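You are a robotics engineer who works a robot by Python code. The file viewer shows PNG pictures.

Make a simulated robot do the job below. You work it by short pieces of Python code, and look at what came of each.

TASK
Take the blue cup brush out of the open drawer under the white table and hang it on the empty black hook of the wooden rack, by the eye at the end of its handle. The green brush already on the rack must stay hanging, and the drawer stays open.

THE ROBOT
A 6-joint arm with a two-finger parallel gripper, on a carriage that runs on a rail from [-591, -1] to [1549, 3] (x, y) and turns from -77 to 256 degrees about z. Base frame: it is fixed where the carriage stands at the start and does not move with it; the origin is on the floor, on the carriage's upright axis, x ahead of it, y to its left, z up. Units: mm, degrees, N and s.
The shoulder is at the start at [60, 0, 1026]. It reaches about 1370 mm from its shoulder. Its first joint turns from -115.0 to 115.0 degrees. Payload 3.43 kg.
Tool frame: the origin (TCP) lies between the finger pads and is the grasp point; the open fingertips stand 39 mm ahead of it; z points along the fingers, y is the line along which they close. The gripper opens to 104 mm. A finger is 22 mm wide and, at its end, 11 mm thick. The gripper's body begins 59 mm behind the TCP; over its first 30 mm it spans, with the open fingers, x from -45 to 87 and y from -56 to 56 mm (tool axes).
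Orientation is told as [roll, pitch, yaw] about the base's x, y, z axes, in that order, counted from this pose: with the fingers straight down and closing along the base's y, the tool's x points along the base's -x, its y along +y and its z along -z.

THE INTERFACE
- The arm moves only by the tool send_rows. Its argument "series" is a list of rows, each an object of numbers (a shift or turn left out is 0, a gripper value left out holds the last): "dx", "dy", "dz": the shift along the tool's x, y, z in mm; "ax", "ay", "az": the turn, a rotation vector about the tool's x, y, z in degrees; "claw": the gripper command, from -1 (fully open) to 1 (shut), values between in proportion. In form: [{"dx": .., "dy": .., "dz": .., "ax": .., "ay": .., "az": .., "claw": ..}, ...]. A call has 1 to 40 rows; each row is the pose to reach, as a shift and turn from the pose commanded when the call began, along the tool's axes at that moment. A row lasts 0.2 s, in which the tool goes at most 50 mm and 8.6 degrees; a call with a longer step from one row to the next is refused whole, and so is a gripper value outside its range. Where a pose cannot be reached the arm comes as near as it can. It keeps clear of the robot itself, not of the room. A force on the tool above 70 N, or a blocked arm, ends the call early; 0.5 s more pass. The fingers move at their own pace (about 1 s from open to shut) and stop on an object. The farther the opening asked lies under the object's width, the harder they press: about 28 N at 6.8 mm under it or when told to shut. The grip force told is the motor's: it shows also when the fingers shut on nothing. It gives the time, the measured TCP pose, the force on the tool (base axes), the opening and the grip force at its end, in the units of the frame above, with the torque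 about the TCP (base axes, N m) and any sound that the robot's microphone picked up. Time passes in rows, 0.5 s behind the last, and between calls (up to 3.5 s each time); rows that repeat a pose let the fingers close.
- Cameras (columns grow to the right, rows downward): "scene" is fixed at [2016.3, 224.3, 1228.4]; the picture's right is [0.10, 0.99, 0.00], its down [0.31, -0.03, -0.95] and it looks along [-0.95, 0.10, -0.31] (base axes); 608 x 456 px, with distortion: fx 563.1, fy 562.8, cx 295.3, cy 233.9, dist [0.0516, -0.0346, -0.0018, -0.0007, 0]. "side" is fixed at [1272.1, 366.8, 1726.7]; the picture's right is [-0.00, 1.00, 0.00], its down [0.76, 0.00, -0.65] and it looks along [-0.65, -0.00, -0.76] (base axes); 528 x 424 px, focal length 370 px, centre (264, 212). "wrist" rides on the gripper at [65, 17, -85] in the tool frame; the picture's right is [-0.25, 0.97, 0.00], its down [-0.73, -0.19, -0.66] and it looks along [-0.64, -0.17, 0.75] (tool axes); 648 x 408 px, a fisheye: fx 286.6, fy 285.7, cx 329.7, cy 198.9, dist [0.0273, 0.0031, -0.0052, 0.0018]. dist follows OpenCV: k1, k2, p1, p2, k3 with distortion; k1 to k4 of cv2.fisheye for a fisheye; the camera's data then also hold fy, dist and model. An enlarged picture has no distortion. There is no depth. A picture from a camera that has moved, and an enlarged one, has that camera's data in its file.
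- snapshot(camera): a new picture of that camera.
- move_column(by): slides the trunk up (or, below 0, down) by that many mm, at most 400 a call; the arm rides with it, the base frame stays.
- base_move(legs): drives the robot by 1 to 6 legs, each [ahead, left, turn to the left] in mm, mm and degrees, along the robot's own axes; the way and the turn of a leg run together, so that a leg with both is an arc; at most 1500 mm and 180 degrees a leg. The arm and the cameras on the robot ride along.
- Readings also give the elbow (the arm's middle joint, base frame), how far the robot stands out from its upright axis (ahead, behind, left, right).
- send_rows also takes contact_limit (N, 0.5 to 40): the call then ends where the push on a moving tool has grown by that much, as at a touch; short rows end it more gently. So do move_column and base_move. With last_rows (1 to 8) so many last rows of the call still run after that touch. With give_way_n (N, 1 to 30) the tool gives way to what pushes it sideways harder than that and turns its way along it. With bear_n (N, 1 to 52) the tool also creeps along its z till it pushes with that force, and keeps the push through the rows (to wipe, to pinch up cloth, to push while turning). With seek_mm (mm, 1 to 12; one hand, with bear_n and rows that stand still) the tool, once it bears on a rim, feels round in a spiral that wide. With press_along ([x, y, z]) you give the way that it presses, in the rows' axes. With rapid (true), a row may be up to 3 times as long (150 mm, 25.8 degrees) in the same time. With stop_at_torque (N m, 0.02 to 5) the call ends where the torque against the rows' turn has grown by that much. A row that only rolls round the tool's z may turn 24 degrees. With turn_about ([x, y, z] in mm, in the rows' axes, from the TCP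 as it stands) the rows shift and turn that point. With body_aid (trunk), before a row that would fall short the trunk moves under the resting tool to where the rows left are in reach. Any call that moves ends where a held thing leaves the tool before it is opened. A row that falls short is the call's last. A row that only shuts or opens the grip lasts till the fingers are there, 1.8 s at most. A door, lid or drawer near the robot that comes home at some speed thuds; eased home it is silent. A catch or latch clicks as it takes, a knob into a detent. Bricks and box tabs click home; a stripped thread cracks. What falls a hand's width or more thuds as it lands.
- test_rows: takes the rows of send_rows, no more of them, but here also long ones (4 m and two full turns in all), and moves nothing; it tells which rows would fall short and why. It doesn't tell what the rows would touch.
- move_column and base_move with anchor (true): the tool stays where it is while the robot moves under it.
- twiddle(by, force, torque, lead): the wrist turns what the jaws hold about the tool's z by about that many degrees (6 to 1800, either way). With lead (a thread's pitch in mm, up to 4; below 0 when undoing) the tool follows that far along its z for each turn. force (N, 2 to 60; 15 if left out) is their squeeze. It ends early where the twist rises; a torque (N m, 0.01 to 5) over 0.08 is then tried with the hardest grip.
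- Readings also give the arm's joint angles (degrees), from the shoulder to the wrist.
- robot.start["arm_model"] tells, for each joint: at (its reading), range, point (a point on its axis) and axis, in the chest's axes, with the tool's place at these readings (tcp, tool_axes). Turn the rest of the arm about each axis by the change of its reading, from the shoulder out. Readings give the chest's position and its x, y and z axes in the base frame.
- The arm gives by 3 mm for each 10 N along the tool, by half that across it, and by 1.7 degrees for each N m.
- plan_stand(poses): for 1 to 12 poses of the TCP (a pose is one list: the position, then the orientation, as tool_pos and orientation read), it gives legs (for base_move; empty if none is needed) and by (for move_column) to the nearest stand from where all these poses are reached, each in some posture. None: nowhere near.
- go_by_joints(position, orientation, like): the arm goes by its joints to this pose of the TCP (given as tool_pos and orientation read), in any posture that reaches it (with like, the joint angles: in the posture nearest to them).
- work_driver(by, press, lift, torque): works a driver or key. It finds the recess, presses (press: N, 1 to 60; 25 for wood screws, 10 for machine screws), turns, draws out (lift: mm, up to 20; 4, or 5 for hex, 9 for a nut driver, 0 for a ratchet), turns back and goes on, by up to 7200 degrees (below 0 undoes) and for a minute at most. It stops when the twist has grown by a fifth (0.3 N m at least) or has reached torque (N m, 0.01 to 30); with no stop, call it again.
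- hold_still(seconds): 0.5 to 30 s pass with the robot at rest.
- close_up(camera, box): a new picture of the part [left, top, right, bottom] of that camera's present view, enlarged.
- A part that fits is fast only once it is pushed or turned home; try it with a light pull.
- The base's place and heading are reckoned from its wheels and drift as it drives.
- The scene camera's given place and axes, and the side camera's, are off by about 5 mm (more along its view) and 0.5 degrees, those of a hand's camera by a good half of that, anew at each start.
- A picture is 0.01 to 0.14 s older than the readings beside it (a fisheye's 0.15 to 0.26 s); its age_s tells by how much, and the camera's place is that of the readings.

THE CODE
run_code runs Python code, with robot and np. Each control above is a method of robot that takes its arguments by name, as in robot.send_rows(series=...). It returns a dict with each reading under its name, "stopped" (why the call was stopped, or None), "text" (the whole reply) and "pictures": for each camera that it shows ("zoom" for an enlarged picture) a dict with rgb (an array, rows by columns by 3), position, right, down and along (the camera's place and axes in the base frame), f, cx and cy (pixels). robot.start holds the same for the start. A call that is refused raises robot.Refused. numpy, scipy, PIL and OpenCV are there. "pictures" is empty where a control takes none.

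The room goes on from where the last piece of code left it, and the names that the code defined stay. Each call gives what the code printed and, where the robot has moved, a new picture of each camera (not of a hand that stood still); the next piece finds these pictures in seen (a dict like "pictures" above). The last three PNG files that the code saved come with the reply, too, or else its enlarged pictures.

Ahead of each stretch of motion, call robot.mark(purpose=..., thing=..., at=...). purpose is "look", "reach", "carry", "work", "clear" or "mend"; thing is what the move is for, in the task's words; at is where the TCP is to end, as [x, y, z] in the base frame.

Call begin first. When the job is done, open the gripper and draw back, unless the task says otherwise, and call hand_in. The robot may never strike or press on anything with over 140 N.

Request:
begin()

```text
The code runs in /workdir/runs/start0.
time_s: 0.0
tool_pos: [989.9, -6.1, 1116.0]
orientation: [0.1, 0.0, 0.0]
ft_force: [1.0, -0.4, -0.1]
moment: [0.0, 0.04, 0.01]
finger_gap: 104.1
gripper_force: 0.0
joint angles: [0.3, 42.5, 0.0, 75.3, 0.0, 62.2, -0.3]
elbow: [558.6, -3.6, 1505.1]
trunk travel left (down, up): [-641.0, 349.0]
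robot x, y, heading: [0.6, -0.0, -0.2]
stands out: [1779.0, 821.0, 370.0, 247.0]
chest position: [0.4, 0.4, 1025.0]
chest axes: [[1.0, 0.0, 0.0], [0.0, 1.0, 0.0], [0.0, 0.0, 1.0]]
at 0 s; pictures: scene, wrist, side
```

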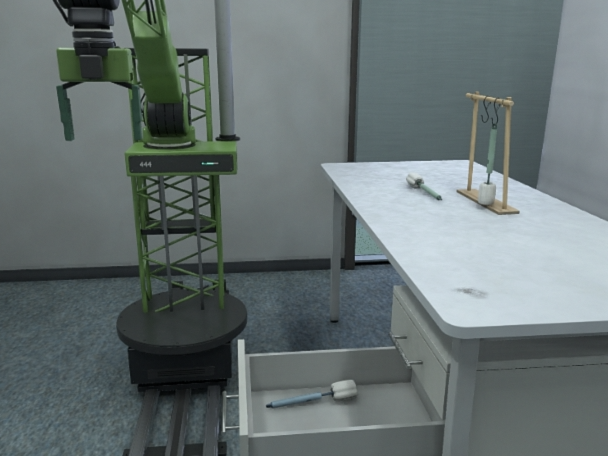

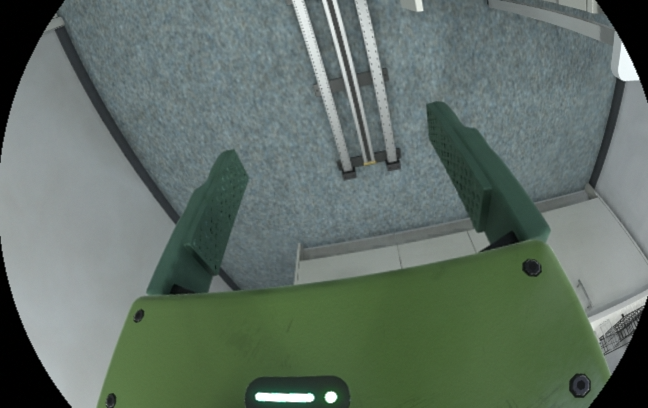

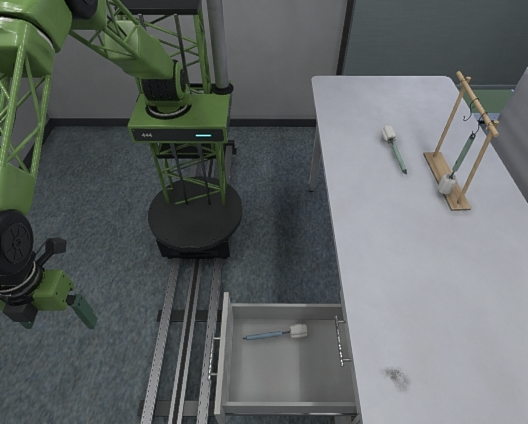

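```python
print(robot.start.keys())
print(robot.start['arm_model'])
for k,p in robot.start['pictures'].items():
    print(k,{a:b for a,b in p.items() if a!='rgb'})
from PIL import Image
Z={}
def zoom(name,cam,box):
    r=robot.close_up(camera=cam,box=box)
    p=r['pictures']['zoom']
    Z[name]=p
    Image.fromarray(p['rgb']).save(name+'.png')
    print(name,p['rgb'].shape,{a:b for a,b in p.items() if a!='rgb'})
    return p
zoom('sc_brush','scene',[255,355,370,440])
zoom('si_brush','side',[232,298,320,368])
zoom('sc_rack','scene',[430,80,570,220])
```

```text
dict_keys(['stopped', 'text', 'time_s', 'tool_pos', 'orientation', 'ft_force', 'moment', 'finger_gap', 'gripper_force', 'joint angles', 'elbow', 'trunk travel left (down, up)', 'robot x, y, heading', 'stands out', 'chest position', 'chest axes', 'pictures', 'arm_model'])
{'at': [0.34, 42.48, 0.0, 75.31, 0.0, 62.21, -0.34], 'range': [[-112.0, 112.0], [-18.0, 155.0], [0.0, 0.0], [2.0, 147.0], [-164.0, 164.0], [-115.0, 115.0], [-172.0, 172.0]], 'point': [[60.0, 0.0, -100.0], [60.0, 0.0, 0.0], [199.8, -0.8, 152.7], [560.2, -2.9, 477.6], [712.0, -3.8, 450.0], [988.8, -5.5, 304.2], [988.8, -5.5, 234.2]], 'axis': [[0.0, 0.0, -1.0], [0.0059, 1.0, 0.0], [0.0, 0.0, 0.0], [0.0059, 1.0, 0.0], [0.8847, -0.0052, -0.4662], [0.0059, 1.0, -0.0001], [0.0, -0.0001, -1.0]], 'slides': [False, False, False, False, False, False, False], 'tcp': [988.8, -5.5, 89.7], 'tool_axes': [[-1.0, 0.0, 0.0], [0.0, 1.0, -0.0001], [0.0, -0.0001, -1.0]]}
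scene {'position': array([2016.3,  224.3, 1228.4]), 'right': array([0.1049, 0.9945, 0.    ]), 'down': array([ 0.3068, -0.0324, -0.9512]), 'along': array([-0.946 ,  0.0998, -0.3085]), 'f': 563.1, 'cx': 295.3, 'cy': 233.9, 'fy': 562.8, 'dist': array([ 0.0516, -0.0346, -0.0018, -0.0007,  0.    ]), 'model': 'radial', 'age_s': 0.118}
wrist {'position': array([ 923.9,   11. , 1199.7]), 'right': array([ 0.2538,  0.9673, -0.0016]), 'down': array([ 0.7279, -0.19  ,  0.6587]), 'along': array([ 0.6369, -0.1683, -0.7523]), 'f': 286.6, 'cx': 329.7, 'cy': 198.9, 'fy': 285.7, 'dist': array([ 0.0273,  0.0031, -0.0052,  0.0018]), 'model': 'fisheye', 'age_s': 0.168}
side {'position': array([1272.1,  366.8, 1726.7]), 'right': array([-0.001,  1.   ,  0.   ]), 'down': array([ 0.7613,  0.0008, -0.6484]), 'along': array([-6.484e-01, -7.000e-04, -7.613e-01]), 'f': 370.5, 'cx': 264.0, 'cy': 212.0, 'age_s': 0.105}
sc_brush (454, 608, 3) {'position': array([2016.3,  224.3, 1228.4]), 'right': array([0.1049, 0.9945, 0.    ]), 'down': array([ 0.3068, -0.0324, -0.9512]), 'along': array([-0.946 ,  0.0998, -0.3085]), 'f': 2983.3, 'cx': 212.9, 'cy': -637.3, 'age_s': 0.118}
si_brush (424, 528, 3) {'position': array([1272.1,  366.8, 1726.7]), 'right': array([-0.001,  1.   ,  0.   ]), 'down': array([ 0.7613,  0.0008, -0.6484]), 'along': array([-6.484e-01, -7.000e-04, -7.613e-01]), 'f': 2223.2, 'cx': 192.0, 'cy': -514.0, 'age_s': 0.105}
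sc_rack (454, 608, 3) {'position': array([2016.3,  224.3, 1228.4]), 'right': array([0.1049, 0.9945, 0.    ]), 'down': array([ 0.3068, -0.0324, -0.9512]), 'along': array([-0.946 ,  0.0998, -0.3085]), 'f': 1837.1, 'cx': -358.3, 'cy': 498.5, 'age_s': 0.118}
at 0 s; pictures: sc_brush.png, si_brush.png, sc_rack.png
```

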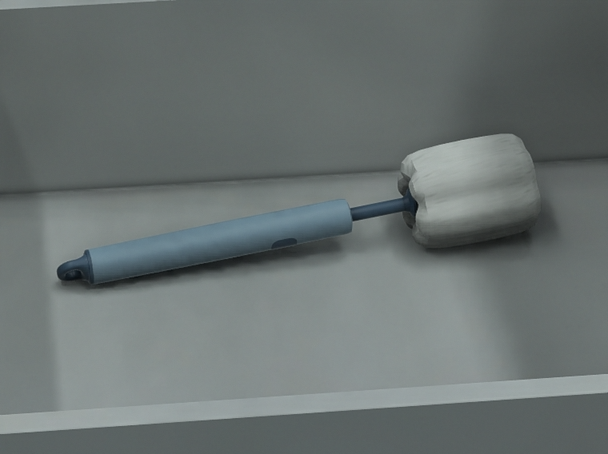

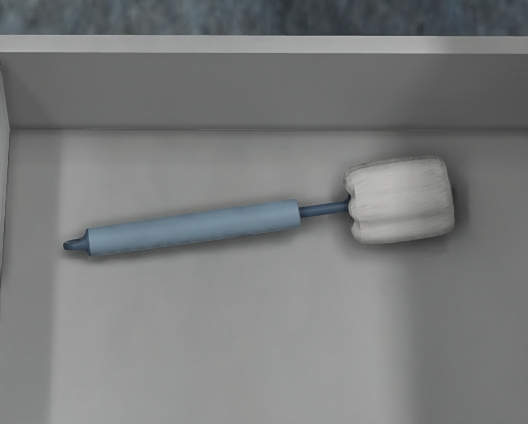

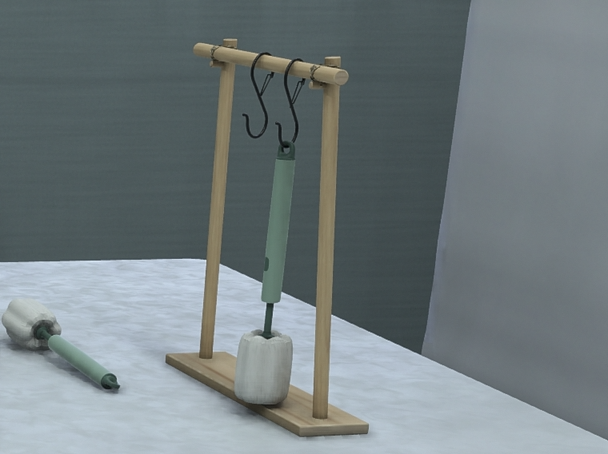

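```python
zoom('sc_hook','scene',[470,90,520,135])
zoom('si_hook','side',[450,90,500,140])
zoom('si_rack','side',[400,60,528,220])
```

```text
sc_hook (454, 608, 3) {'position': array([2016.3,  224.3, 1228.4]), 'right': array([0.1049, 0.9945, 0.    ]), 'down': array([ 0.3068, -0.0324, -0.9512]), 'along': array([-0.946 ,  0.0998, -0.3085]), 'f': 5712.4, 'cx': -1706.1, 'cy': 1447.7, 'age_s': 0.118}
si_hook (424, 528, 3) {'position': array([1272.1,  366.8, 1726.7]), 'right': array([-0.001,  1.   ,  0.   ]), 'down': array([ 0.7613,  0.0008, -0.6484]), 'along': array([-6.484e-01, -7.000e-04, -7.613e-01]), 'f': 3142.1, 'cx': -1525.3, 'cy': 1034.6, 'age_s': 0.105}
si_rack (424, 528, 3) {'position': array([1272.1,  366.8, 1726.7]), 'right': array([-0.001,  1.   ,  0.   ]), 'down': array([ 0.7613,  0.0008, -0.6484]), 'along': array([-6.484e-01, -7.000e-04, -7.613e-01]), 'f': 981.9, 'cx': -171.6, 'cy': 402.8, 'age_s': 0.105}
at 0 s; pictures: sc_hook.png, si_hook.png, si_rack.png
```

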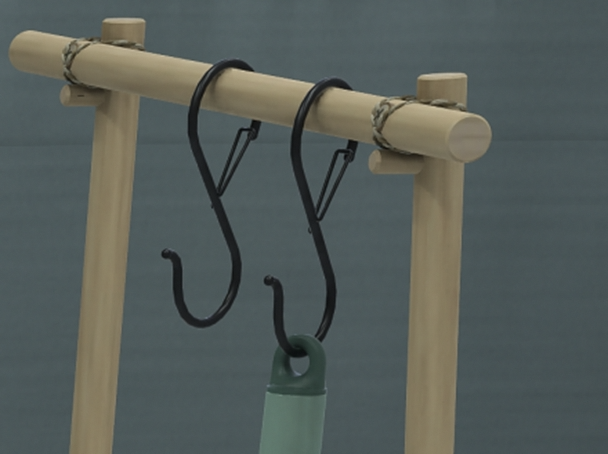

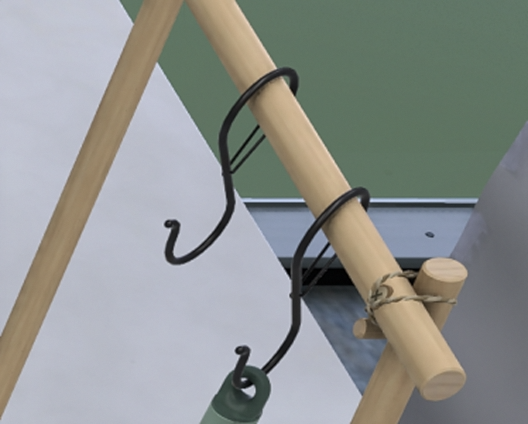

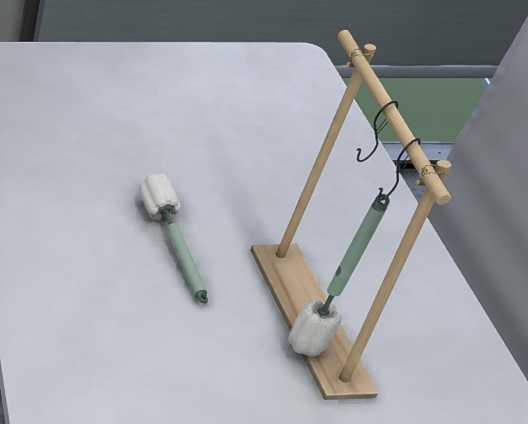

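```python
zoom('sc_eye','scene',[260,396,284,414])
zoom('si_eye','side',[238,330,258,346])
zoom('si_drawer','side',[200,280,370,424])
```

```text
sc_eye (454, 608, 3) {'position': array([2016.3,  224.3, 1228.4]), 'right': array([0.1049, 0.9945, 0.    ]), 'down': array([ 0.3068, -0.0324, -0.9512]), 'along': array([-0.946 ,  0.0998, -0.3085]), 'f': 8818.1, 'cx': 666.8, 'cy': -2445.5, 'age_s': 0.118}
si_eye (424, 528, 3) {'position': array([1272.1,  366.8, 1726.7]), 'right': array([-0.001,  1.   ,  0.   ]), 'down': array([ 0.7613,  0.0008, -0.6484]), 'along': array([-6.484e-01, -7.000e-04, -7.613e-01]), 'f': 5928.6, 'cx': 520.0, 'cy': -1804.0, 'age_s': 0.105}
si_drawer (424, 528, 3) {'position': array([1272.1,  366.8, 1726.7]), 'right': array([-0.001,  1.   ,  0.   ]), 'down': array([ 0.7613,  0.0008, -0.6484]), 'along': array([-6.484e-01, -7.000e-04, -7.613e-01]), 'f': 1091.0, 'cx': 202.2, 'cy': -200.2, 'age_s': 0.105}
at 0 s; pictures: sc_eye.png, si_eye.png, si_drawer.png
```

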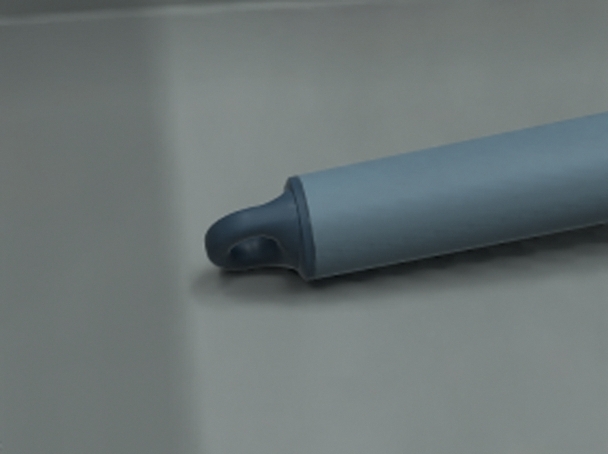

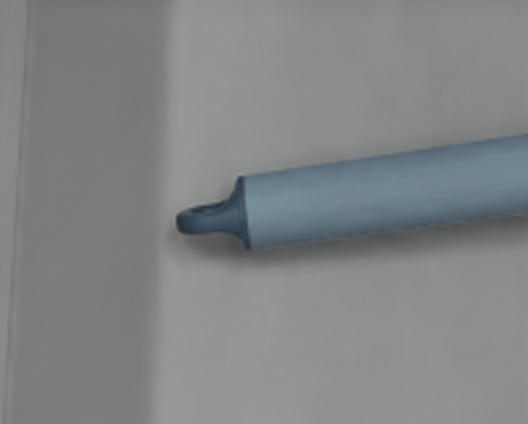

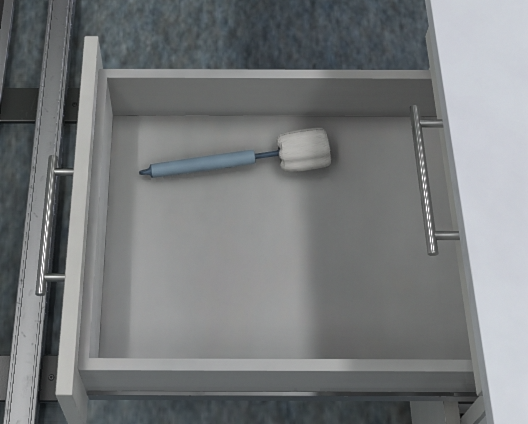

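```python
import cv2
from scipy.spatial.transform import Rotation as Rot
np.set_printoptions(precision=2,suppress=True)
def ray(p,uv):
    u,v=uv
    f=p['f'];fy=p.get('fy',f)
    if 'dist' in p:
        K=np.array([[f,0,p['cx']],[0,fy,p['cy']],[0,0,1]])
        pts=np.array([[[u,v]]],float)
        if p['model']=='fisheye': x,y=cv2.fisheye.undistortPoints(pts,K,np.array(p['dist'],float))[0,0]
        else: x,y=cv2.undistortPoints(pts,K,np.array(p['dist'],float))[0,0]
    else: x,y=(u-p['cx'])/f,(v-p['cy'])/fy
    d=np.array(p['along'])+x*np.array(p['right'])+y*np.array(p['down'])
    return np.array(p['position'],float),d/np.linalg.norm(d)
def tri(*obs):
    A=np.zeros((3,3));b=np.zeros(3);R=[]
    for n,uv in obs:
        o,d=ray(Z[n] if isinstance(n,str) else n,uv);M=np.eye(3)-np.outer(d,d);A+=M;b+=M@o;R.append((o,M))
    x=np.linalg.solve(A,b)
    return x,[round(float(np.linalg.norm(M@(x-o))),2) for o,M in R]
def proj(p,X):
    if isinstance(p,str):p=Z[p]
    X=np.atleast_2d(np.array(X,float))-p['position']
    C=np.stack([X@p['right'],X@p['down'],X@p['along']],1)
    f=p['f'];fy=p.get('fy',f)
    K=np.array([[f,0,p['cx']],[0,fy,p['cy']],[0,0,1]])
    if 'dist' in p:
        if p['model']=='fisheye': return cv2.fisheye.projectPoints(C[None],np.zeros(3),np.zeros(3),K,np.array(p['dist'],float))[0][0]
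        return cv2.projectPoints(C,np.zeros(3),np.zeros(3),K,np.array(p['dist'],float))[0][:,0]
    return np.stack([p['cx']+f*C[:,0]/C[:,2],p['cy']+fy*C[:,1]/C[:,2]],1)
Z['scene']=robot.start['pictures']['scene'];Z['side']=robot.start['pictures']['side'];Z['wrist0']=robot.start['pictures']['wrist']
for n,o in dict(
 eyetip=[('sc_eye',(206,247)),('si_eye',(176,223))],
 eyehole=[('sc_eye',(250,243)),('si_eye',(206,216))],
 hstart=[('sc_eye',(303,227)),('si_eye',(247,212))],
 hend=[('sc_brush',(349,216)),('si_brush',(299,212))],
 headin=[('sc_brush',(410,204)),('si_brush',(350,205))],
 headend=[('sc_brush',(533,182)),('si_brush',(452,195))],
 hooktip=[('sc_hook',(166,254)),('si_hook',(169,224))],
 hook2tip=[('sc_hook',(268,280)),('si_hook',(240,351))],
 barend=[('sc_hook',(469,138)),('si_hook',(443,385))],
 post2top=[('sc_hook',(442,77)),('si_hook',(443,270))],
 post1top=[('sc_hook',(124,21)),('si_rack',(369,48))],
 barend1=[('sc_hook',(22,50)),('si_rack',(344,35))],
 base_a=[('sc_rack',(300,428)),('si_rack',(325,395))],
 base_b=[('sc_rack',(369,425)),('si_rack',(377,393))],
 base_c=[('sc_rack',(166,354)),('si_rack',(251,246))],
 tablecorner=[('scene',(321,164)),('side',(312,77))],
 drawerfrontfar=[('scene',(241,340)),('si_drawer',(91,37))],
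 drawerwallfar=[('scene',(247,355)),('si_drawer',(104,73))],
 drawerwallnear=[('scene',(250,436)),('si_drawer',(83,364))],
 handle_a=[('scene',(392,336)),('si_drawer',(414,107))],
 handle_b=[('scene',(408,365)),('si_drawer',(433,253))],
 greeneye=[('sc_rack',(117,387)),('si_rack',(205,302))],
).items(): print(n,*tri(*o))
```

```text
eyetip [717.12 282.49 321.14] [0.74, 0.74]
eyehole [714.96 289.88 319.94] [0.45, 0.45]
hstart [714.84 299.47 322.33] [0.86, 0.86]
hend [698.98 434.61 332.22] [0.54, 0.54]
headin [695.27 467.34 334.64] [0.73, 0.73]
headend [691.02 532.94 340.54] [0.69, 0.69]
hooktip [ 286.84  992.5  1034.29] [1.54, 1.54]
hook2tip [ 363.62  990.76 1034.94] [1.45, 1.45]
barend [ 444.83 1007.39 1083.19] [1.0, 1.0]
post2top [ 400.91 1018.92 1096.43] [0.95, 0.95]
post1top [ 166.45 1023.18 1096.02] [1.1, 1.1]
barend1 [ 113.63 1013.35 1083.49] [3.16, 3.16]
base_a [ 435.88 1010.72  761.38] [0.77, 0.77]
base_b [ 432.26 1079.9   761.22] [0.57, 0.57]
base_c [143.35 994.85 763.06] [1.2, 1.2]
tablecorner [-455.99  603.81  747.16] [2.9, 2.9]
drawerfrontfar [591.5  221.75 454.92] [0.64, 0.64]
drawerwallfar [627.98 237.92 427.25] [1.55, 1.55]
drawerwallnear [969.71 235.91 424.66] [0.83, 0.83]
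handle_a [712.69 617.84 510.08] [1.45, 1.45]
handle_b [884.75 611.19 526.6 ] [1.54, 1.54]
greeneye [258.83 898.85 758.44] [1.35, 1.35]
at 0 s; pictures: none, as the robot has not moved
```

```python
zoom('sc_hook2','scene',[478,108,504,134])
zoom('si_hook2','side',[458,108,484,142])
zoom('si_green','side',[394,160,416,180])
```

```text
sc_hook2 (454, 608, 3) {'position': array([2016.3,  224.3, 1228.4]), 'right': array([0.1 , 0.99, 0.  ]), 'down': array([ 0.31, -0.03, -0.95]), 'along': array([-0.95,  0.1 , -0.31]), 'f': 8818.1, 'cx': -2738.0, 'cy': 1980.1, 'age_s': 0.118}
si_hook2 (424, 528, 3) {'position': array([1272.1,  366.8, 1726.7]), 'right': array([-0.,  1.,  0.]), 'down': array([ 0.76,  0.  , -0.65]), 'along': array([-0.65, -0.  , -0.76]), 'f': 4620.8, 'cx': -2317.4, 'cy': 1296.9, 'age_s': 0.105}
si_green (424, 528, 3) {'position': array([1272.1,  366.8, 1726.7]), 'right': array([-0.,  1.,  0.]), 'down': array([ 0.76,  0.  , -0.65]), 'along': array([-0.65, -0.  , -0.76]), 'f': 5928.6, 'cx': -1992.0, 'cy': 884.0, 'age_s': 0.105}
at 0 s; pictures: sc_hook2.png, si_hook2.png, si_green.png
```

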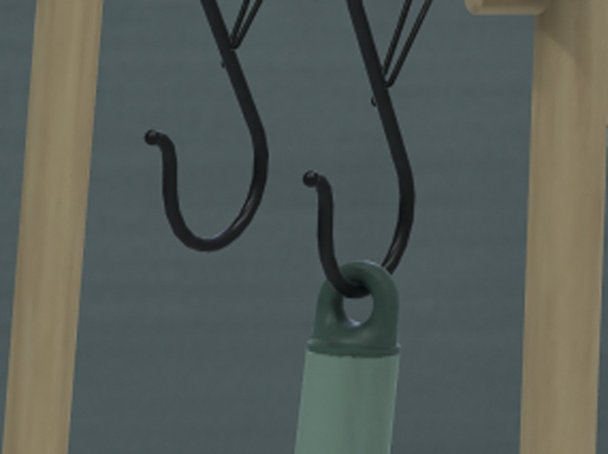

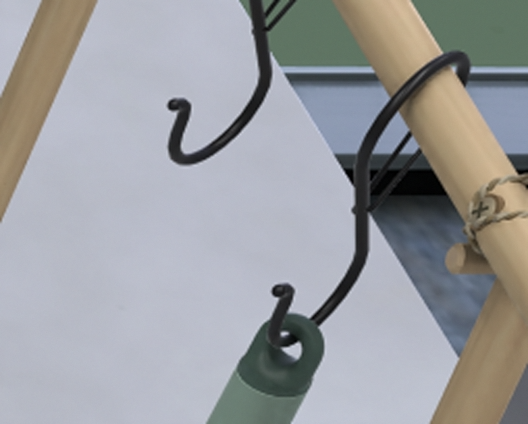

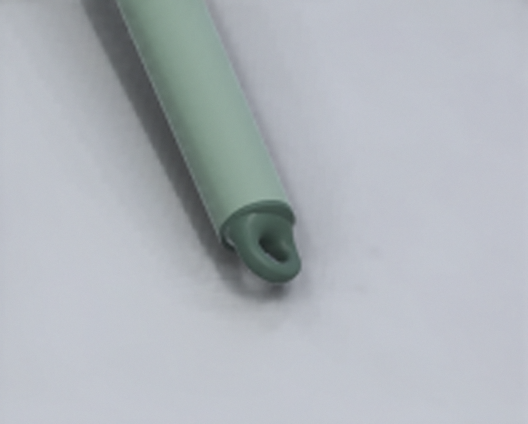

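```python
zoom('sc_grip','scene',[20,0,180,150])
zoom('si_grip','side',[0,220,120,340])
zoom('sc_drawer','scene',[215,270,480,456])
```

```text
sc_grip (454, 608, 3) {'position': array([2016.3,  224.3, 1228.4]), 'right': array([0.1 , 0.99, 0.  ]), 'down': array([ 0.31, -0.03, -0.95]), 'along': array([-0.95,  0.1 , -0.31]), 'f': 1722.9, 'cx': 894.2, 'cy': 707.4, 'age_s': 0.118}
si_grip (424, 528, 3) {'position': array([1272.1,  366.8, 1726.7]), 'right': array([-0.,  1.,  0.]), 'down': array([ 0.76,  0.  , -0.65]), 'along': array([-0.65, -0.  , -0.76]), 'f': 1309.2, 'cx': 932.8, 'cy': -28.3, 'age_s': 0.105}
sc_drawer (454, 608, 3) {'position': array([2016.3,  224.3, 1228.4]), 'right': array([0.1 , 0.99, 0.  ]), 'down': array([ 0.31, -0.03, -0.95]), 'along': array([-0.95,  0.1 , -0.31]), 'f': 1296.4, 'cx': 184.5, 'cy': -68.9, 'age_s': 0.118}
at 0 s; pictures: sc_grip.png, si_grip.png, sc_drawer.png
```

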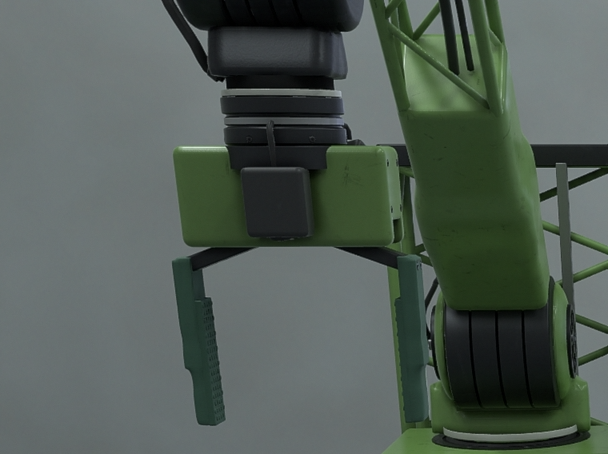

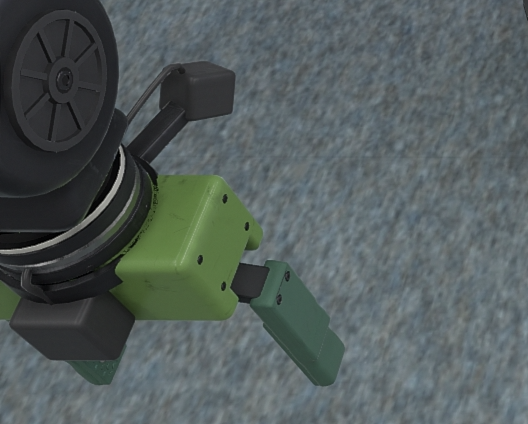

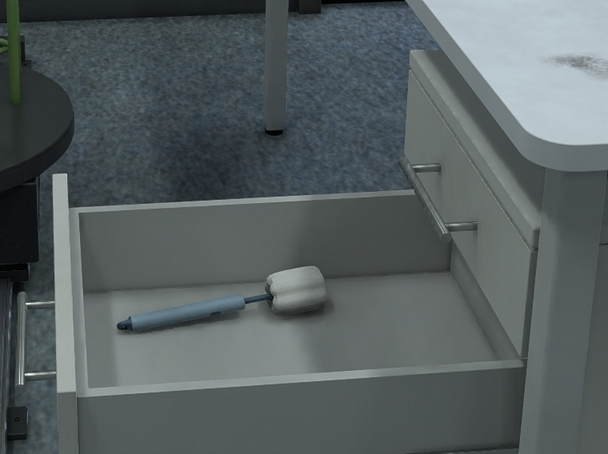

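```python
from scipy.optimize import least_squares
AM=robot.start['arm_model']
q0=np.array(AM['at']);P_=np.array(AM['point']);AX=np.array(AM['axis']);RNG=np.array(AM['range'])
chest=np.array(robot.start['chest position'])
R0=np.array([[-1,0,0],[0,1,0],[0,0,-1.]]).T
def ori2R(o): return Rot.from_euler('xyz',o,degrees=True).as_matrix()@R0
def R2ori(R): return Rot.from_matrix(R@R0.T).as_euler('xyz',degrees=True)
def rv(v,deg): v=np.array(v,float);return Rot.from_rotvec(v/np.linalg.norm(v)*np.radians(deg)).as_matrix()
def unit(v): v=np.array(v,float);return v/np.linalg.norm(v)
def fk(q,ch=None,pts=False):
    ch=chest if ch is None else ch
    R=np.eye(3);t=np.zeros(3);L=[]
    for i in range(7):
        L.append(R@P_[i]+t+ch)
        if i==2: continue
        Ri=rv(AX[i],q[i]-q0[i]);ti=P_[i]-Ri@P_[i]
        t=R@ti+t;R=R@Ri
    out=(R@np.array(AM['tcp'])+t+ch,R@np.array(AM['tool_axes']).T)
    return out+(np.array(L),) if pts else out
idx=[0,1,3,4,5,6]
def ik(p,R,qi,ch=None):
    def f(x):
        q=np.zeros(7);q[idx]=x;pp,RR=fk(q,ch)
        return np.r_[pp-p,300*Rot.from_matrix(RR@R.T).as_rotvec()]
    s=least_squares(f,np.array(qi,float)[idx],method='lm');q=np.zeros(7);q[idx]=s.x
    return q,np.linalg.norm(s.fun)
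hs=np.array([714.84,299.47,322.33]);he=np.array([695.27,467.34,334.64])
a=unit(he-hs);print(a)
def graspR(psi,phi=0):
    ah=unit([a[0],a[1],0]);z=np.array([0,0,-1.]);y=np.cross(z,ah)
    R=np.stack([ah,y,z],1)
    return rv(ah,-phi)@R@rv([0,1,0],-psi)
for psi in [0,10,20]:
  for dz in [0,-150,-300]:
    R=graspR(psi);g=hs+55*a;p=g-30*R[:,2]
    q,e=ik(p,R,[-29,85,0,85,20,20,100],chest+[0,0,dz]);print(psi,dz,R[:,2],p,q,round(e,2))
for n,o in dict(
 floorcorner_far=[('sc_drawer',(84,293)),('si_drawer',(113,116))],
 walltop_inner=[('sc_drawer',(79,212)),('si_drawer',(107,78))],
 walltop_near_inner=[('sc_drawer',(88,388)),('si_drawer',(89,358))],
 post2bot=[('sc_rack',(320,416)),('si_rack',(345,378))],
 post1bot=[('sc_rack',(206,356)),('si_rack',(281,255))],
 greenhs=[('sc_hook2',(353,351)),('si_hook2',(273,375))],
 greenhe=[('sc_rack',(270,301)),('si_rack',(334,291))],
).items(): print(n,*tri(*o))
# finger corners on the plane of the tool
p0=np.array(robot.start['tool_pos']);Rs=ori2R(robot.start['orientation'])
def onplane(n,uv,P,N):
    o,d=ray(Z[n] if isinstance(n,str) else n,uv);return o+d*((np.array(P)-o)@N)/(d@N)
for uv,xx in [((197,424),-11),((215,424),-11),((173,260),-11),((190,260),-11),((408,422),-11),((426,422),-11),((174,147),-25),((184,246),-25),((386,147),-25),((392,246),-25),((207,30),-35),((340,30),-35)]:
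    print(uv,Rs.T@(onplane('sc_grip',uv,p0+Rs@[xx,0,0],Rs[:,0])-p0))
```

```text
[-0.12  0.99  0.07]
0 0 [ 0.  0. -1.] [708.49 353.96 356.33] [-28.61  85.67   0.    94.3    4.64   0.03 107.33] 0.0
0 -150 [ 0.  0. -1.] [708.49 353.96 356.33] [-28.61  73.31   0.   104.5    0.07   2.19 111.89] 0.0
0 -300 [ 0.  0. -1.] [708.49 353.96 356.33] [-28.61  60.97   0.   110.73   0.02   8.31 111.95] 0.0
10 0 [ 0.02 -0.17 -0.98] [707.88 359.13 355.87] [-31.6   86.15   0.    91.72 -55.06  11.07 169.85] 0.0
10 -150 [ 0.02 -0.17 -0.98] [707.88 359.13 355.87] [-31.6   73.83   0.   102.03 -47.52  12.32 162.15] 0.0
10 -300 [ 0.02 -0.17 -0.98] [707.88 359.13 355.87] [-31.6   61.64   0.   108.33 -32.84  16.87 146.99] 0.0
20 0 [ 0.04 -0.34 -0.94] [707.3  364.15 354.52] [-34.36  87.31   0.    88.25 -52.59  22.4  169.62] 0.0
20 -150 [ 0.04 -0.34 -0.94] [707.3  364.15 354.52] [-34.36  75.02   0.    98.91 -49.6   23.42 166.36] 0.0
20 -300 [ 0.04 -0.34 -0.94] [707.3  364.15 354.52] [-34.36  62.96   0.   105.48 -41.32  27.29 157.21] 0.0
floorcorner_far [637.01 245.34 316.88] [0.67, 0.67]
walltop_inner [635.56 243.27 428.2 ] [0.56, 0.56]
walltop_near_inner [964.47 242.64 427.64] [0.5, 0.5]
post2bot [ 409.35 1043.33  765.  ] [1.62, 1.62]
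post1bot [ 166.48 1030.95  765.63] [1.97, 1.97]
greenhs [ 350.97 1009.1   999.83] [1.32, 1.32]
greenhe [ 349.1  1009.96  864.17] [1.71, 1.71]
(197, 424) [-11.   -60.25  36.09]
(215, 424) [-11.   -50.39  36.26]
(173, 260) [-11.   -61.98 -54.13]
(190, 260) [-11.   -52.94 -54.06]
(408, 422) [-11.    56.74  37.01]
(426, 422) [-11.    66.84  37.19]
(174, 147) [ -25.    -50.05 -113.31]
(184, 246) [-25.   -51.26 -62.24]
(386, 147) [ -25.     60.39 -113.12]
(392, 246) [-25.    58.93 -61.44]
(207, 30) [ -35.    -23.42 -171.01]
(340, 30) [ -35.     43.87 -171.33]
at 0 s; pictures: none, as the robot has not moved
```

```python
zoom('sc_hook3','scene',[474,92,506,126])
zoom('si_hook3','side',[456,94,492,126])
def big(n,box,s,out,marks=()):
    im=Image.fromarray(Z[n]['rgb']).crop(box).resize(((box[2]-box[0])*s,(box[3]-box[1])*s),Image.BICUBIC)
    im=np.array(im)
    for (u,v),c in marks:
        cv2.circle(im,(int(round((u-box[0]+.5)*s)),int(round((v-box[1]+.5)*s))),2,c,-1)
    Image.fromarray(im).save(out);return im
```

```text
sc_hook3 (454, 608, 3) {'position': array([2016.3,  224.3, 1228.4]), 'right': array([0.1 , 0.99, 0.  ]), 'down': array([ 0.31, -0.03, -0.95]), 'along': array([-0.95,  0.1 , -0.31]), 'f': 7579.7, 'cx': -2297.1, 'cy': 1893.4, 'age_s': 0.118}
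si_hook3 (424, 528, 3) {'position': array([1272.1,  366.8, 1726.7]), 'right': array([-0.,  1.,  0.]), 'down': array([ 0.76,  0.  , -0.65]), 'along': array([-0.65, -0.  , -0.76]), 'f': 4909.6, 'cx': -2518.5, 'cy': 1563.5, 'age_s': 0.105}
at 0 s; pictures: sc_hook3.png, si_hook3.png
```

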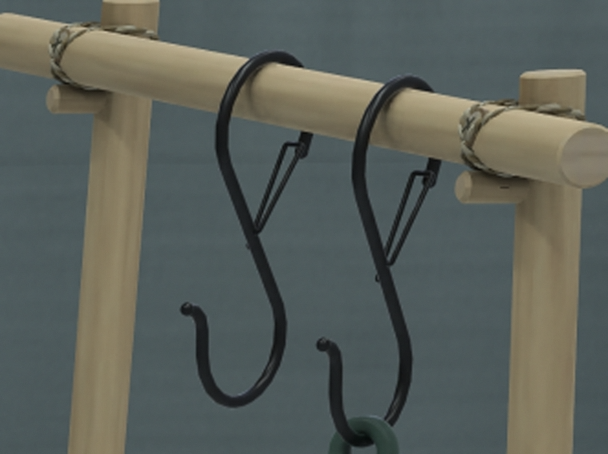

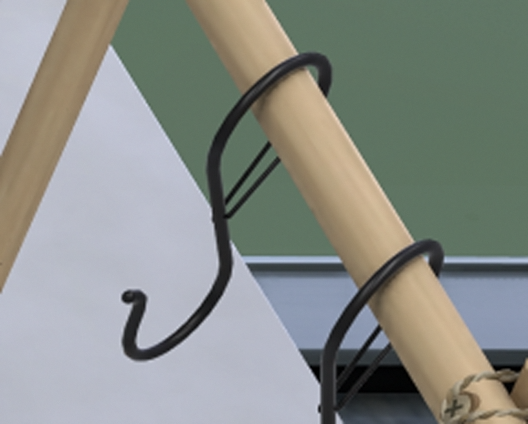

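```python
from scipy.ndimage import map_coordinates, gaussian_filter
from scipy.interpolate import splprep,splev
def trace(n,pts,w,N=120,thr=None):
    g=Z[n]['rgb'].astype(float)[...,1]
    pts=np.array(pts,float)
    for it in range(3):
        tck,u=splprep(pts.T,s=0 if it==0 else len(pts)*0.15,k=3)
        uu=np.linspace(0,1,N);c=np.array(splev(uu,tck)).T;d=np.array(splev(uu,tck,der=1)).T;d/=np.linalg.norm(d,axis=1)[:,None]
        nn=np.stack([-d[:,1],d[:,0]],1);s=np.linspace(-w,w,8*w+1);new=[]
        for ci,ni in zip(c,nn):
            pr=map_coordinates(g,[ci[1]+s*ni[1],ci[0]+s*ni[0]],order=1)
            lo=pr.min();l=np.where(pr<(pr[0]+lo)/2)[0];r=np.where(pr<(pr[-1]+lo)/2)[0]
            off=(s[l[0]]+s[r[-1]])/2 if len(l) and len(r) else 0
            new.append(ci+np.clip(off,-2,2)*ni)
        pts=np.array(new)
    return pts
c1=trace('sc_hook3',[(187,310),(196,313),(201,325),(202,350),(206,378),(218,396),(235,401),(256,390),(273,364),(280,328),(273,294),(260,260)],11)
c2=trace('si_hook3',[(128,297),(136,296),(139,303),(133,322),(129,342),(134,353),(146,355),(175,338),(205,308),(222,280),(225,258),(222,232)],10)
for n,o in dict(ball=[('sc_hook3',(187,310)),('si_hook3',(128,297))],
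  gate=[('sc_hook3',(257,232)),('si_hook3',(227,215))],
  nub=[('sc_hook3',(248,245)),('si_hook3',(214,218))],
  ).items(): print(n,*tri(*o))
ball=tri(('sc_hook3',(187,310)),('si_hook3',(128,297)))[0]
o1=proj('sc_hook3',ball)[0]-[187,310];o2=proj('si_hook3',ball)[0]-[128,297]
from scipy.spatial import cKDTree
def dens(c,k=10):
    t=np.arange(len(c));tt=np.linspace(0,len(c)-1,len(c)*k);return np.stack([np.interp(tt,t,c[:,i]) for i in range(c.shape[1])],1)
T2=cKDTree(dens(c2+o2))
def curve(x):
    az,tl=np.radians(x[:2]);N=np.array([np.sin(az)*np.cos(tl),-np.cos(az)*np.cos(tl),np.sin(tl)])
    return np.array([onplane('sc_hook3',uv+o1,ball,N) for uv in c1])
def res(x): return T2.query(proj('si_hook3',curve(x))[:110])[0]
s=least_squares(res,[120,0],diff_step=1e-3,x_scale=1);print(s.x,np.sqrt(np.mean(s.fun**2)))
for az in range(90,140,5): print(az,np.sqrt(np.mean(res([az,0])**2)))
HC=curve(s.x);haz=s.x[0];h=np.array([np.cos(np.radians(haz)),np.sin(np.radians(haz)),0])
print(np.stack([(HC-ball)@h,(HC-ball)[:,2]],1)[::3])
```

```text
ball [ 286.63  992.52 1034.13] [1.46, 1.46]
gate [ 278.21 1011.63 1051.09] [1.64, 1.64]
nub [ 274.45 1011.41 1047.71] [1.59, 1.59]
[117.03  -0.03] 0.5345890914410798
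90 12.308267368098404
95 10.470628857293939
100 8.502068796307599
105 6.35925581517862
110 3.984315258515431
115 1.349661279090962
120 1.990311683315078
125 5.649480047784253
130 10.06190318891609
135 16.31670183518415
[[ -0.3   -0.11]
 [  2.48  -0.31]
 [  4.28  -1.54]
 [  5.34  -3.03]
 [  5.95  -4.68]
 [  6.22  -6.38]
 [  6.45  -8.08]
 [  6.71  -9.75]
 [  7.01 -11.4 ]
 [  7.73 -13.05]
 [  8.24 -14.73]
 [  9.42 -16.39]
 [ 10.73 -18.04]
 [ 12.36 -19.56]
 [ 14.31 -20.85]
 [ 16.58 -21.75]
 [ 19.   -22.41]
 [ 21.47 -22.46]
 [ 23.81 -22.16]
 [ 25.82 -21.4 ]
 [ 27.63 -20.43]
 [ 29.04 -19.21]
 [ 30.42 -17.98]
 [ 31.47 -16.59]
 [ 32.39 -15.16]
 [ 33.1  -13.65]
 [ 33.51 -12.06]
 [ 33.95 -10.48]
 [ 34.01  -8.82]
 [ 33.91  -7.16]
 [ 33.84  -5.51]
 [ 33.35  -3.84]
 [ 32.73  -2.18]
 [ 31.96  -0.53]
 [ 30.77   1.07]
 [ 29.65   2.68]
 [ 28.52   4.29]
 [ 27.38   5.91]
 [ 26.25   7.54]
 [ 25.02   9.14]]
at 0 s; pictures: none, as the robot has not moved
```

```python
from scipy.spatial.transform import Slerp
UP=np.array([0,0,1.])
def graspR(psi):
    ah=unit([a[0],a[1],0]);z=-UP;x=-ah;y=np.cross(z,x)
    return np.stack([x,y,z],1)@rv([0,1,0],psi)
Rg=graspR(14);g=hs+42*a;pg=g-31*Rg[:,2]
print(Rg,pg,R2ori(Rg))
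def rows_from(poses,pc,Rc,claws=None):
    out=[]
    for i,(p,R) in enumerate(poses):
        d=Rc.T@(p-pc);w=Rot.from_matrix(Rc.T@R).as_rotvec(degrees=True)
        r=dict(dx=float(d[0]),dy=float(d[1]),dz=float(d[2]),ax=float(w[0]),ay=float(w[1]),az=float(w[2]))
        if claws is not None and claws[i] is not None: r['claw']=float(claws[i])
        out.append(r)
    return out
def ease(n,ramp=0.25):
    t=(np.arange(n*50)+.5)/(n*50);v=np.minimum(1,np.minimum(t,1-t)/ramp);v=np.sin(v*np.pi/2)**1.5
    s=np.cumsum(v);s/=s[-1];return s[49::50]
def bez(C,s):
    from math import comb
    C=np.array(C,float);n=len(C)-1;t=np.linspace(0,1,800)
    B=sum(comb(n,k)*(t**k*(1-t)**(n-k))[:,None]*C[k] for k in range(n+1))
    L=np.r_[0,np.cumsum(np.linalg.norm(np.diff(B,axis=0),axis=1))];L/=L[-1]
    return np.stack([np.interp(s,L,B[:,i]) for i in range(3)],1)
def slerp(Ra,Rb,s): return Slerp([0,1],Rot.from_matrix([Ra,Rb]))(np.clip(s,0,1)).as_matrix()
def check(poses,pc,Rc,q,ch=None,every=1):
    for i,(p,R) in enumerate(poses):
        q,e=ik(p,R,q,ch)
        if i%every==0 or i==len(poses)-1: print(i,p.round(0),'step %.0f %.1f'%(np.linalg.norm(p-pc),np.degrees(Rot.from_matrix(Rc.T@R).magnitude())),q[idx].round(0),round(e,1))
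        pc,Rc=p,R
    return q
pc=p0.copy();Rc=ori2R([0,0,0])
ph=pg-75*Rg[:,2]
s_=ease(25)
poses=list(zip(bez([pc,pc+[-120,170,-130],ph-260*Rg[:,2],ph],s_),slerp(Rc,Rg,s_/0.95)))
q=check(poses,pc,Rc,q0)
q,e=ik(pg,Rg,q);print('grasp',q)
n0=np.array([0.82,0,-0.57]);n0=unit(n0-a*(n0@a))
Bt=Rg.T@np.stack([a,n0,np.cross(a,n0)],1)   # brush frame in tool
et=Rg.T@(hs-10*a-pg);print(Bt,et)
def brushR(th,yaw=0):
    t=np.radians(th);hh=rv(UP,yaw)@h if yaw else h
    aa=-hh*np.sin(t)-UP*np.cos(t);nn=hh*np.cos(t)-UP*np.sin(t)
    return np.stack([aa,nn,np.cross(aa,nn)],1)
def toolpose(eye,th,yaw=0):
    R=brushR(th,yaw)@Bt.T;return eye-R@et,R
for (u,w,th) in [(-30,10,30),(0,0,35),(6,-5,60),(8,-14,60),(14,-21,30),(20,-23,0)]:
    p,R=toolpose(ball+u*h+w*UP,th);q,e=ik(p,R,q if th!=30 or u>0 else [-80,40,0,100,-140,50,-40]);L=fk(q,pts=True)[2];print(th,p,R[:,2],q[idx].round(0),round(e,1),L[5],L[3])
rows=rows_from(poses,pc,Rc)
print(robot.test_rows(series=rows)['text'])
```

```text
[[ 0.11 -0.99  0.03]
 [-0.96 -0.12 -0.24]
 [ 0.24  0.   -0.97]] [709.12 348.53 355.46] [ 0.   14.   96.65]
0 [ 989.   -5. 1115.] step 2 0.3 [ 0. 42. 75. -0. 62. -1.] 0.0
1 [ 984.    2. 1109.] step 10 1.2 [-0. 42. 76. -0. 61. -1.] 0.0
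2 [ 974.   16. 1098.] step 20 2.4 [-1. 42. 79. -1. 60. -2.] 0.0
3 [ 960.   37. 1081.] step 30 3.6 [-3. 42. 82. -1. 57. -4.] 0.0
4 [ 942.   62. 1058.] step 39 4.5 [-4. 42. 85. -2. 55. -6.] 0.0
5 [ 923.   91. 1032.] step 44 5.1 [-7. 42. 89. -3. 51. -9.] 0.0
6 [ 903.  119. 1003.] step 45 5.3 [ -9.  42.  92.  -4.  48. -11.] 0.0
7 [884. 147. 973.] step 45 5.3 [-11.  43.  95.  -5.  45. -13.] 0.0
8 [865. 174. 943.] step 45 5.3 [-13.  44.  97.  -6.  42. -14.] 0.0
9 [847. 201. 911.] step 45 5.3 [-16.  46. 100.  -8.  39. -16.] 0.0
10 [830. 226. 878.] step 45 5.3 [-18.  47. 101.  -9.  36. -17.] 0.0
11 [813. 250. 844.] step 45 5.3 [-20.  49. 103. -11.  33. -19.] 0.0
12 [797. 273. 809.] step 45 5.3 [-22.  51. 104. -13.  31. -19.] 0.0
13 [781. 295. 773.] step 45 5.3 [-24.  54. 104. -16.  28. -20.] 0.0
14 [766. 315. 735.] step 45 5.3 [-26.  57. 105. -19.  26. -20.] 0.0
15 [753. 333. 696.] step 45 5.3 [-28.  59. 104. -22.  24. -20.] 0.0
16 [740. 348. 656.] step 45 5.3 [-30.  62. 104. -26.  22. -20.] 0.0
17 [729. 361. 614.] step 45 5.3 [-31.  66. 103. -30.  20. -19.] 0.0
18 [720. 370. 572.] step 45 5.3 [-32.  69. 102. -35.  19. -18.] 0.0
19 [713. 375. 529.] step 44 5.1 [-33.  73. 100. -40.  18. -17.] 0.0
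20 [709. 376. 490.] step 39 4.5 [-33.  76.  99. -45.  17. -16.] 0.0
21 [707. 373. 460.] step 30 2.3 [-33.  78.  97. -49.  17. -15.] 0.0
22 [707. 369. 440.] step 20 0.0 [-33.  80.  96. -51.  16. -13.] 0.0
23 [707. 367. 430.] step 10 0.0 [-33.  80.  96. -51.  16. -12.] 0.0
24 [707. 367. 428.] step 2 0.0 [-33.  81.  96. -52.  16. -12.] 0.0
grasp [-31.87  86.46   0.    91.19 -56.86  15.15  -8.18]
[[-0.95 -0.18 -0.26]
 [-0.   -0.82  0.57]
 [-0.31  0.54  0.78]] [49.41 -0.   47.21]
30 [299.25 914.42 999.09] [0.41 0.91 0.  ] [ -78.   51.  113. -167.   74.  -28.] 0.0 [210.49 719.15 999.01] [ 175.33  550.52 1428.07]
35 [287.33 937.8  993.21] [ 0.41  0.91 -0.05] [ -79.   51.  111. -165.   69.  -33.] 0.0 [ 198.33  742.97 1004.78] [ 163.41  554.68 1425.6 ]
60 [ 290.37  931.83 1012.78] [ 0.45  0.84 -0.31] [ -80.   46.  109. -156.   48.  -59.] 0.0 [ 193.49  752.47 1079.52] [ 151.9   517.22 1475.37]
60 [ 289.46  933.61 1003.78] [ 0.45  0.84 -0.31] [ -80.   46.  109. -156.   49.  -59.] 0.0 [ 192.58  754.26 1070.52] [ 152.06  522.88 1468.76]
30 [279.26 953.61 968.09] [0.41 0.91 0.  ] [ -80.   54.  108. -165.   73.  -29.] 0.0 [190.49 758.34 968.01] [ 159.56  577.81 1392.53]
0 [263.54 984.43 949.47] [0.45 0.84 0.31] [ -82.   62.  101. -160.   92.   -6.] 0.0 [166.62 805.14 882.59] [ 143.03  625.95 1308.15]
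would fall short: row 13, 14, 15, 16, 17, 18, 19, 20, 21, 22, 23, 24, 25 (row 13: the arm would meet the robot's body; short by 21.0 mm and 2.0 degrees; no clear posture reaches the last pose from here; with body_aid the robot looks for a place from which the rows are in reach)
at 0 s; pictures: scene, wrist, side
```

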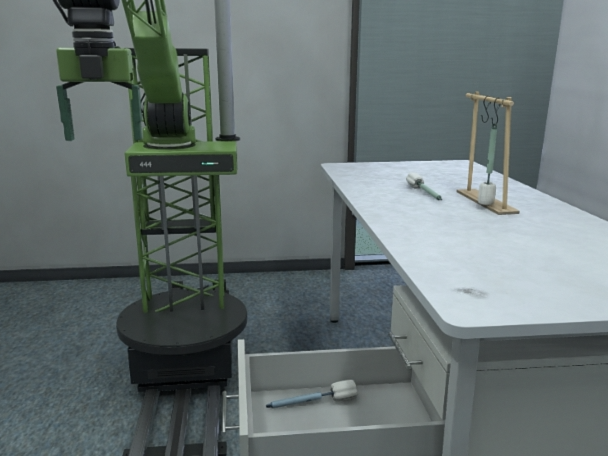

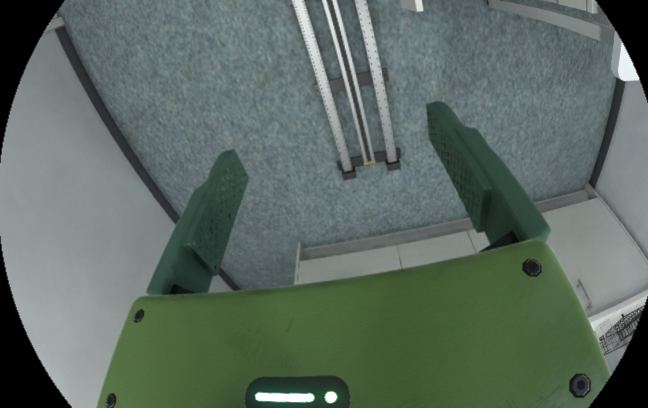

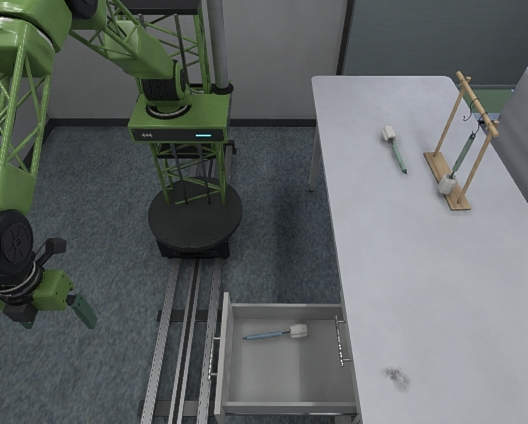

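```python
print('pole',tri(('scene',(228,138)),('side',(221,87))))
def P6(p,R): return [float(v) for v in np.r_[p,R2ori(R)]]
hang=[toolpose(ball+u*h+w*UP,th) for (u,w,th) in [(-60,10,30),(6,-5,60),(20,-23,0)]]
for nm,ps in dict(grasp=[(ph,Rg),(pg,Rg)],hang=hang,all=[(ph,Rg),(pg,Rg)]+hang).items():
    print(nm,robot.plan_stand(poses=[P6(*x) for x in ps])['text'])
for j1 in [-10,-20,-25,-30,-45,-80,30,60,90]:
    ps=[]
    for f in np.linspace(0,1,9)[1:]:
        q=q0.copy();q[0]=j1*f;ps.append(fk(q))
    print(j1,robot.test_rows(series=rows_from(ps,pc,Rc))['text'])
zoom('sc_robot','scene',[90,0,290,260])
zoom('si_robot','side',[90,0,280,200])
```

```text
pole (array([-62.21, 195.73, 926.51]), [1.51, 1.51])
grasp legs: [[0.0, 0.0, 15.0]]
by: 0.0
hang legs: []
by: 0.0
all legs: [[298.4, 0.5, 0.0], [0.0, 0.0, 30.0]]
by: 0.0
-10 every row is in reach
-20 every row is in reach
-25 would fall short: row 7, 8 (row 7: the arm would meet the robot's body; short by 11.0 mm and 1.0 degrees; no clear posture reaches the last pose from here; it does with the tool turned by [10.0, 28.0, 0.0] degrees about the base axes; with body_aid the robot looks for a place from which the rows are in reach)
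-30 would fall short: row 6, 7, 8 (row 6: the arm would meet the robot's body; short by 22.0 mm and 1.0 degrees; no clear posture reaches the last pose from here; with body_aid the robot looks for a place from which the rows are in reach)
-45 would fall short: row 4, 5, 6, 7, 8 (row 4: the arm would meet the robot's body; short by 22.0 mm and 1.0 degrees; no clear posture reaches the last pose from here; with body_aid the robot looks for a place from which the rows are in reach)
-80 would fall short: row 3, 4, 5, 6, 7, 8 (row 3: the arm would meet the robot's body; short by 143.0 mm and 9.0 degrees; another posture of the arm reaches the last pose; with body_aid the robot looks for a place from which the rows are in reach)
30 would fall short: row 6, 7, 8 (row 6: the arm would meet the robot's body; short by 20.0 mm and 1.0 degrees; no clear posture reaches the last pose from here; with body_aid the robot looks for a place from which the rows are in reach)
60 would fall short: row 3, 4, 5, 6, 7, 8 (row 3: the arm would meet the robot's body; short by 20.0 mm and 1.0 degrees; no clear posture reaches the last pose from here; with body_aid the robot looks for a place from which the rows are in reach)
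90 would fall short: row 2, 3, 4, 5, 6, 7, 8 (row 2: the arm would meet the robot's body; short by 20.0 mm and 1.0 degrees; another posture of the arm reaches the last pose; with body_aid the robot looks for a place from which the rows are in reach)
sc_robot (454, 608, 3) {'position': array([2016.3,  224.3, 1228.4]), 'right': array([0.1 , 0.99, 0.  ]), 'down': array([ 0.31, -0.03, -0.95]), 'along': array([-0.95,  0.1 , -0.31]), 'f': 992.2, 'cx': 488.1, 'cy': 408.2, 'age_s': 0.118}
si_robot (424, 528, 3) {'position': array([1272.1,  366.8, 1726.7]), 'right': array([-0.,  1.,  0.]), 'down': array([ 0.76,  0.  , -0.65]), 'along': array([-0.65, -0.  , -0.76]), 'f': 785.5, 'cx': 431.5, 'cy': 449.4, 'age_s': 0.105}
at 0 s; pictures: scene, wrist, side, sc_robot.png, si_robot.png
```

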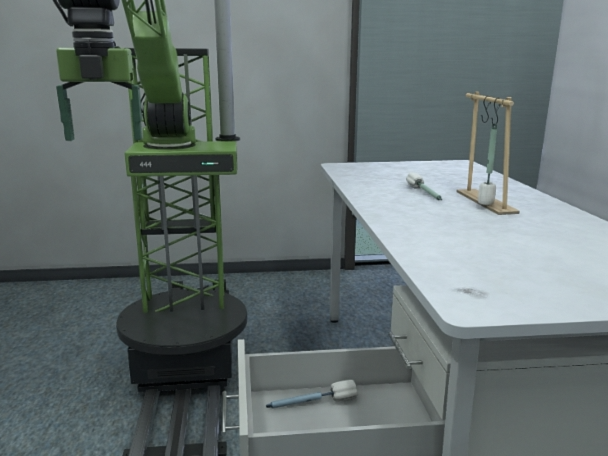

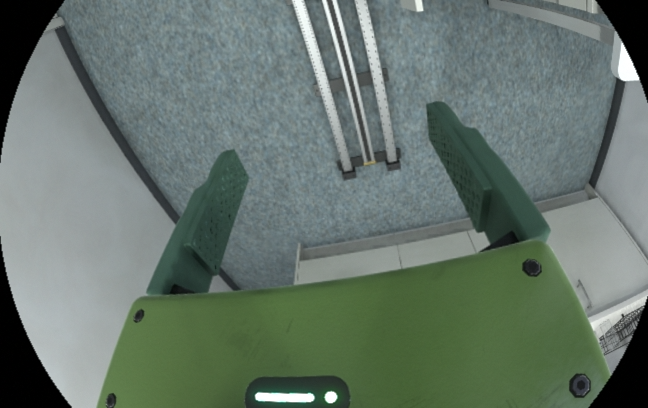

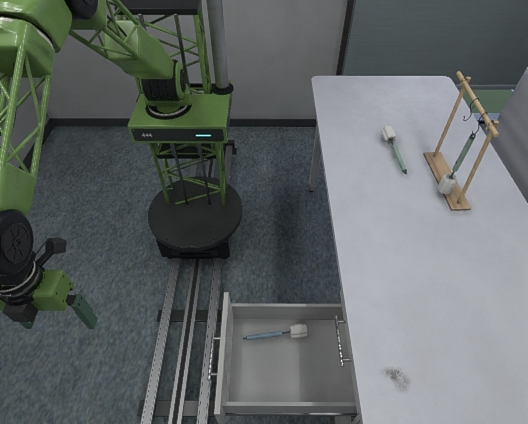

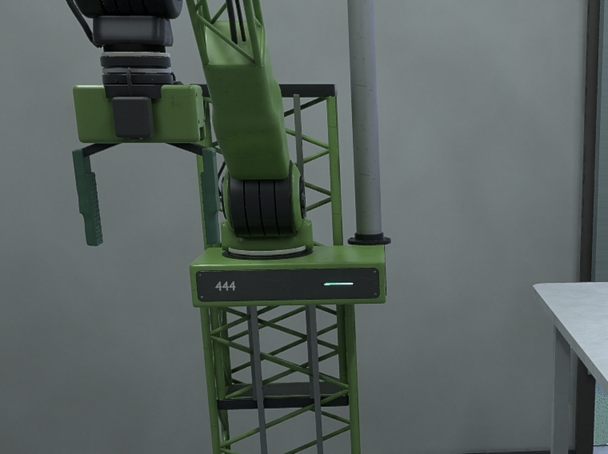

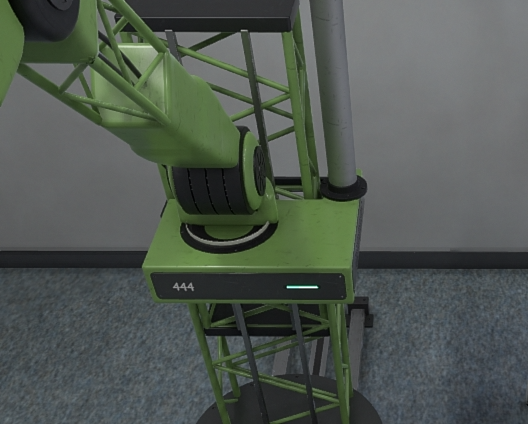

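```python
robot.mark(purpose='reach',thing='blue cup brush',at=[float(v) for v in pg])
r=robot.base_move(legs=[[0,0,22]])
print(r['text'])
```

```text
time_s: 1.4
tool_pos: [917.7, 365.8, 1115.2]
orientation: [-0.2, 0.1, 22.1]
ft_force: [-0.5, 0.6, 0.2]
moment: [-0.01, -0.03, -0.02]
finger_gap: 104.1
gripper_force: 0.0
joint angles: [0.3, 42.5, 0.0, 75.3, -0.2, 62.2, -0.2]
elbow: [521.0, 207.6, 1503.0]
trunk travel left (down, up): [-641.0, 349.0]
robot x, y, heading: [0.2, -0.0, 22.2]
stands out: [1700.0, 812.0, 433.0, 792.0]
chest position: [0.3, 0.5, 1025.0]
chest axes: [[0.9264, 0.3766, 0.0], [-0.3766, 0.9264, -0.0003], [-0.0002, 0.0003, 1.0]]
at 1 s; pictures: scene, wrist, side
```

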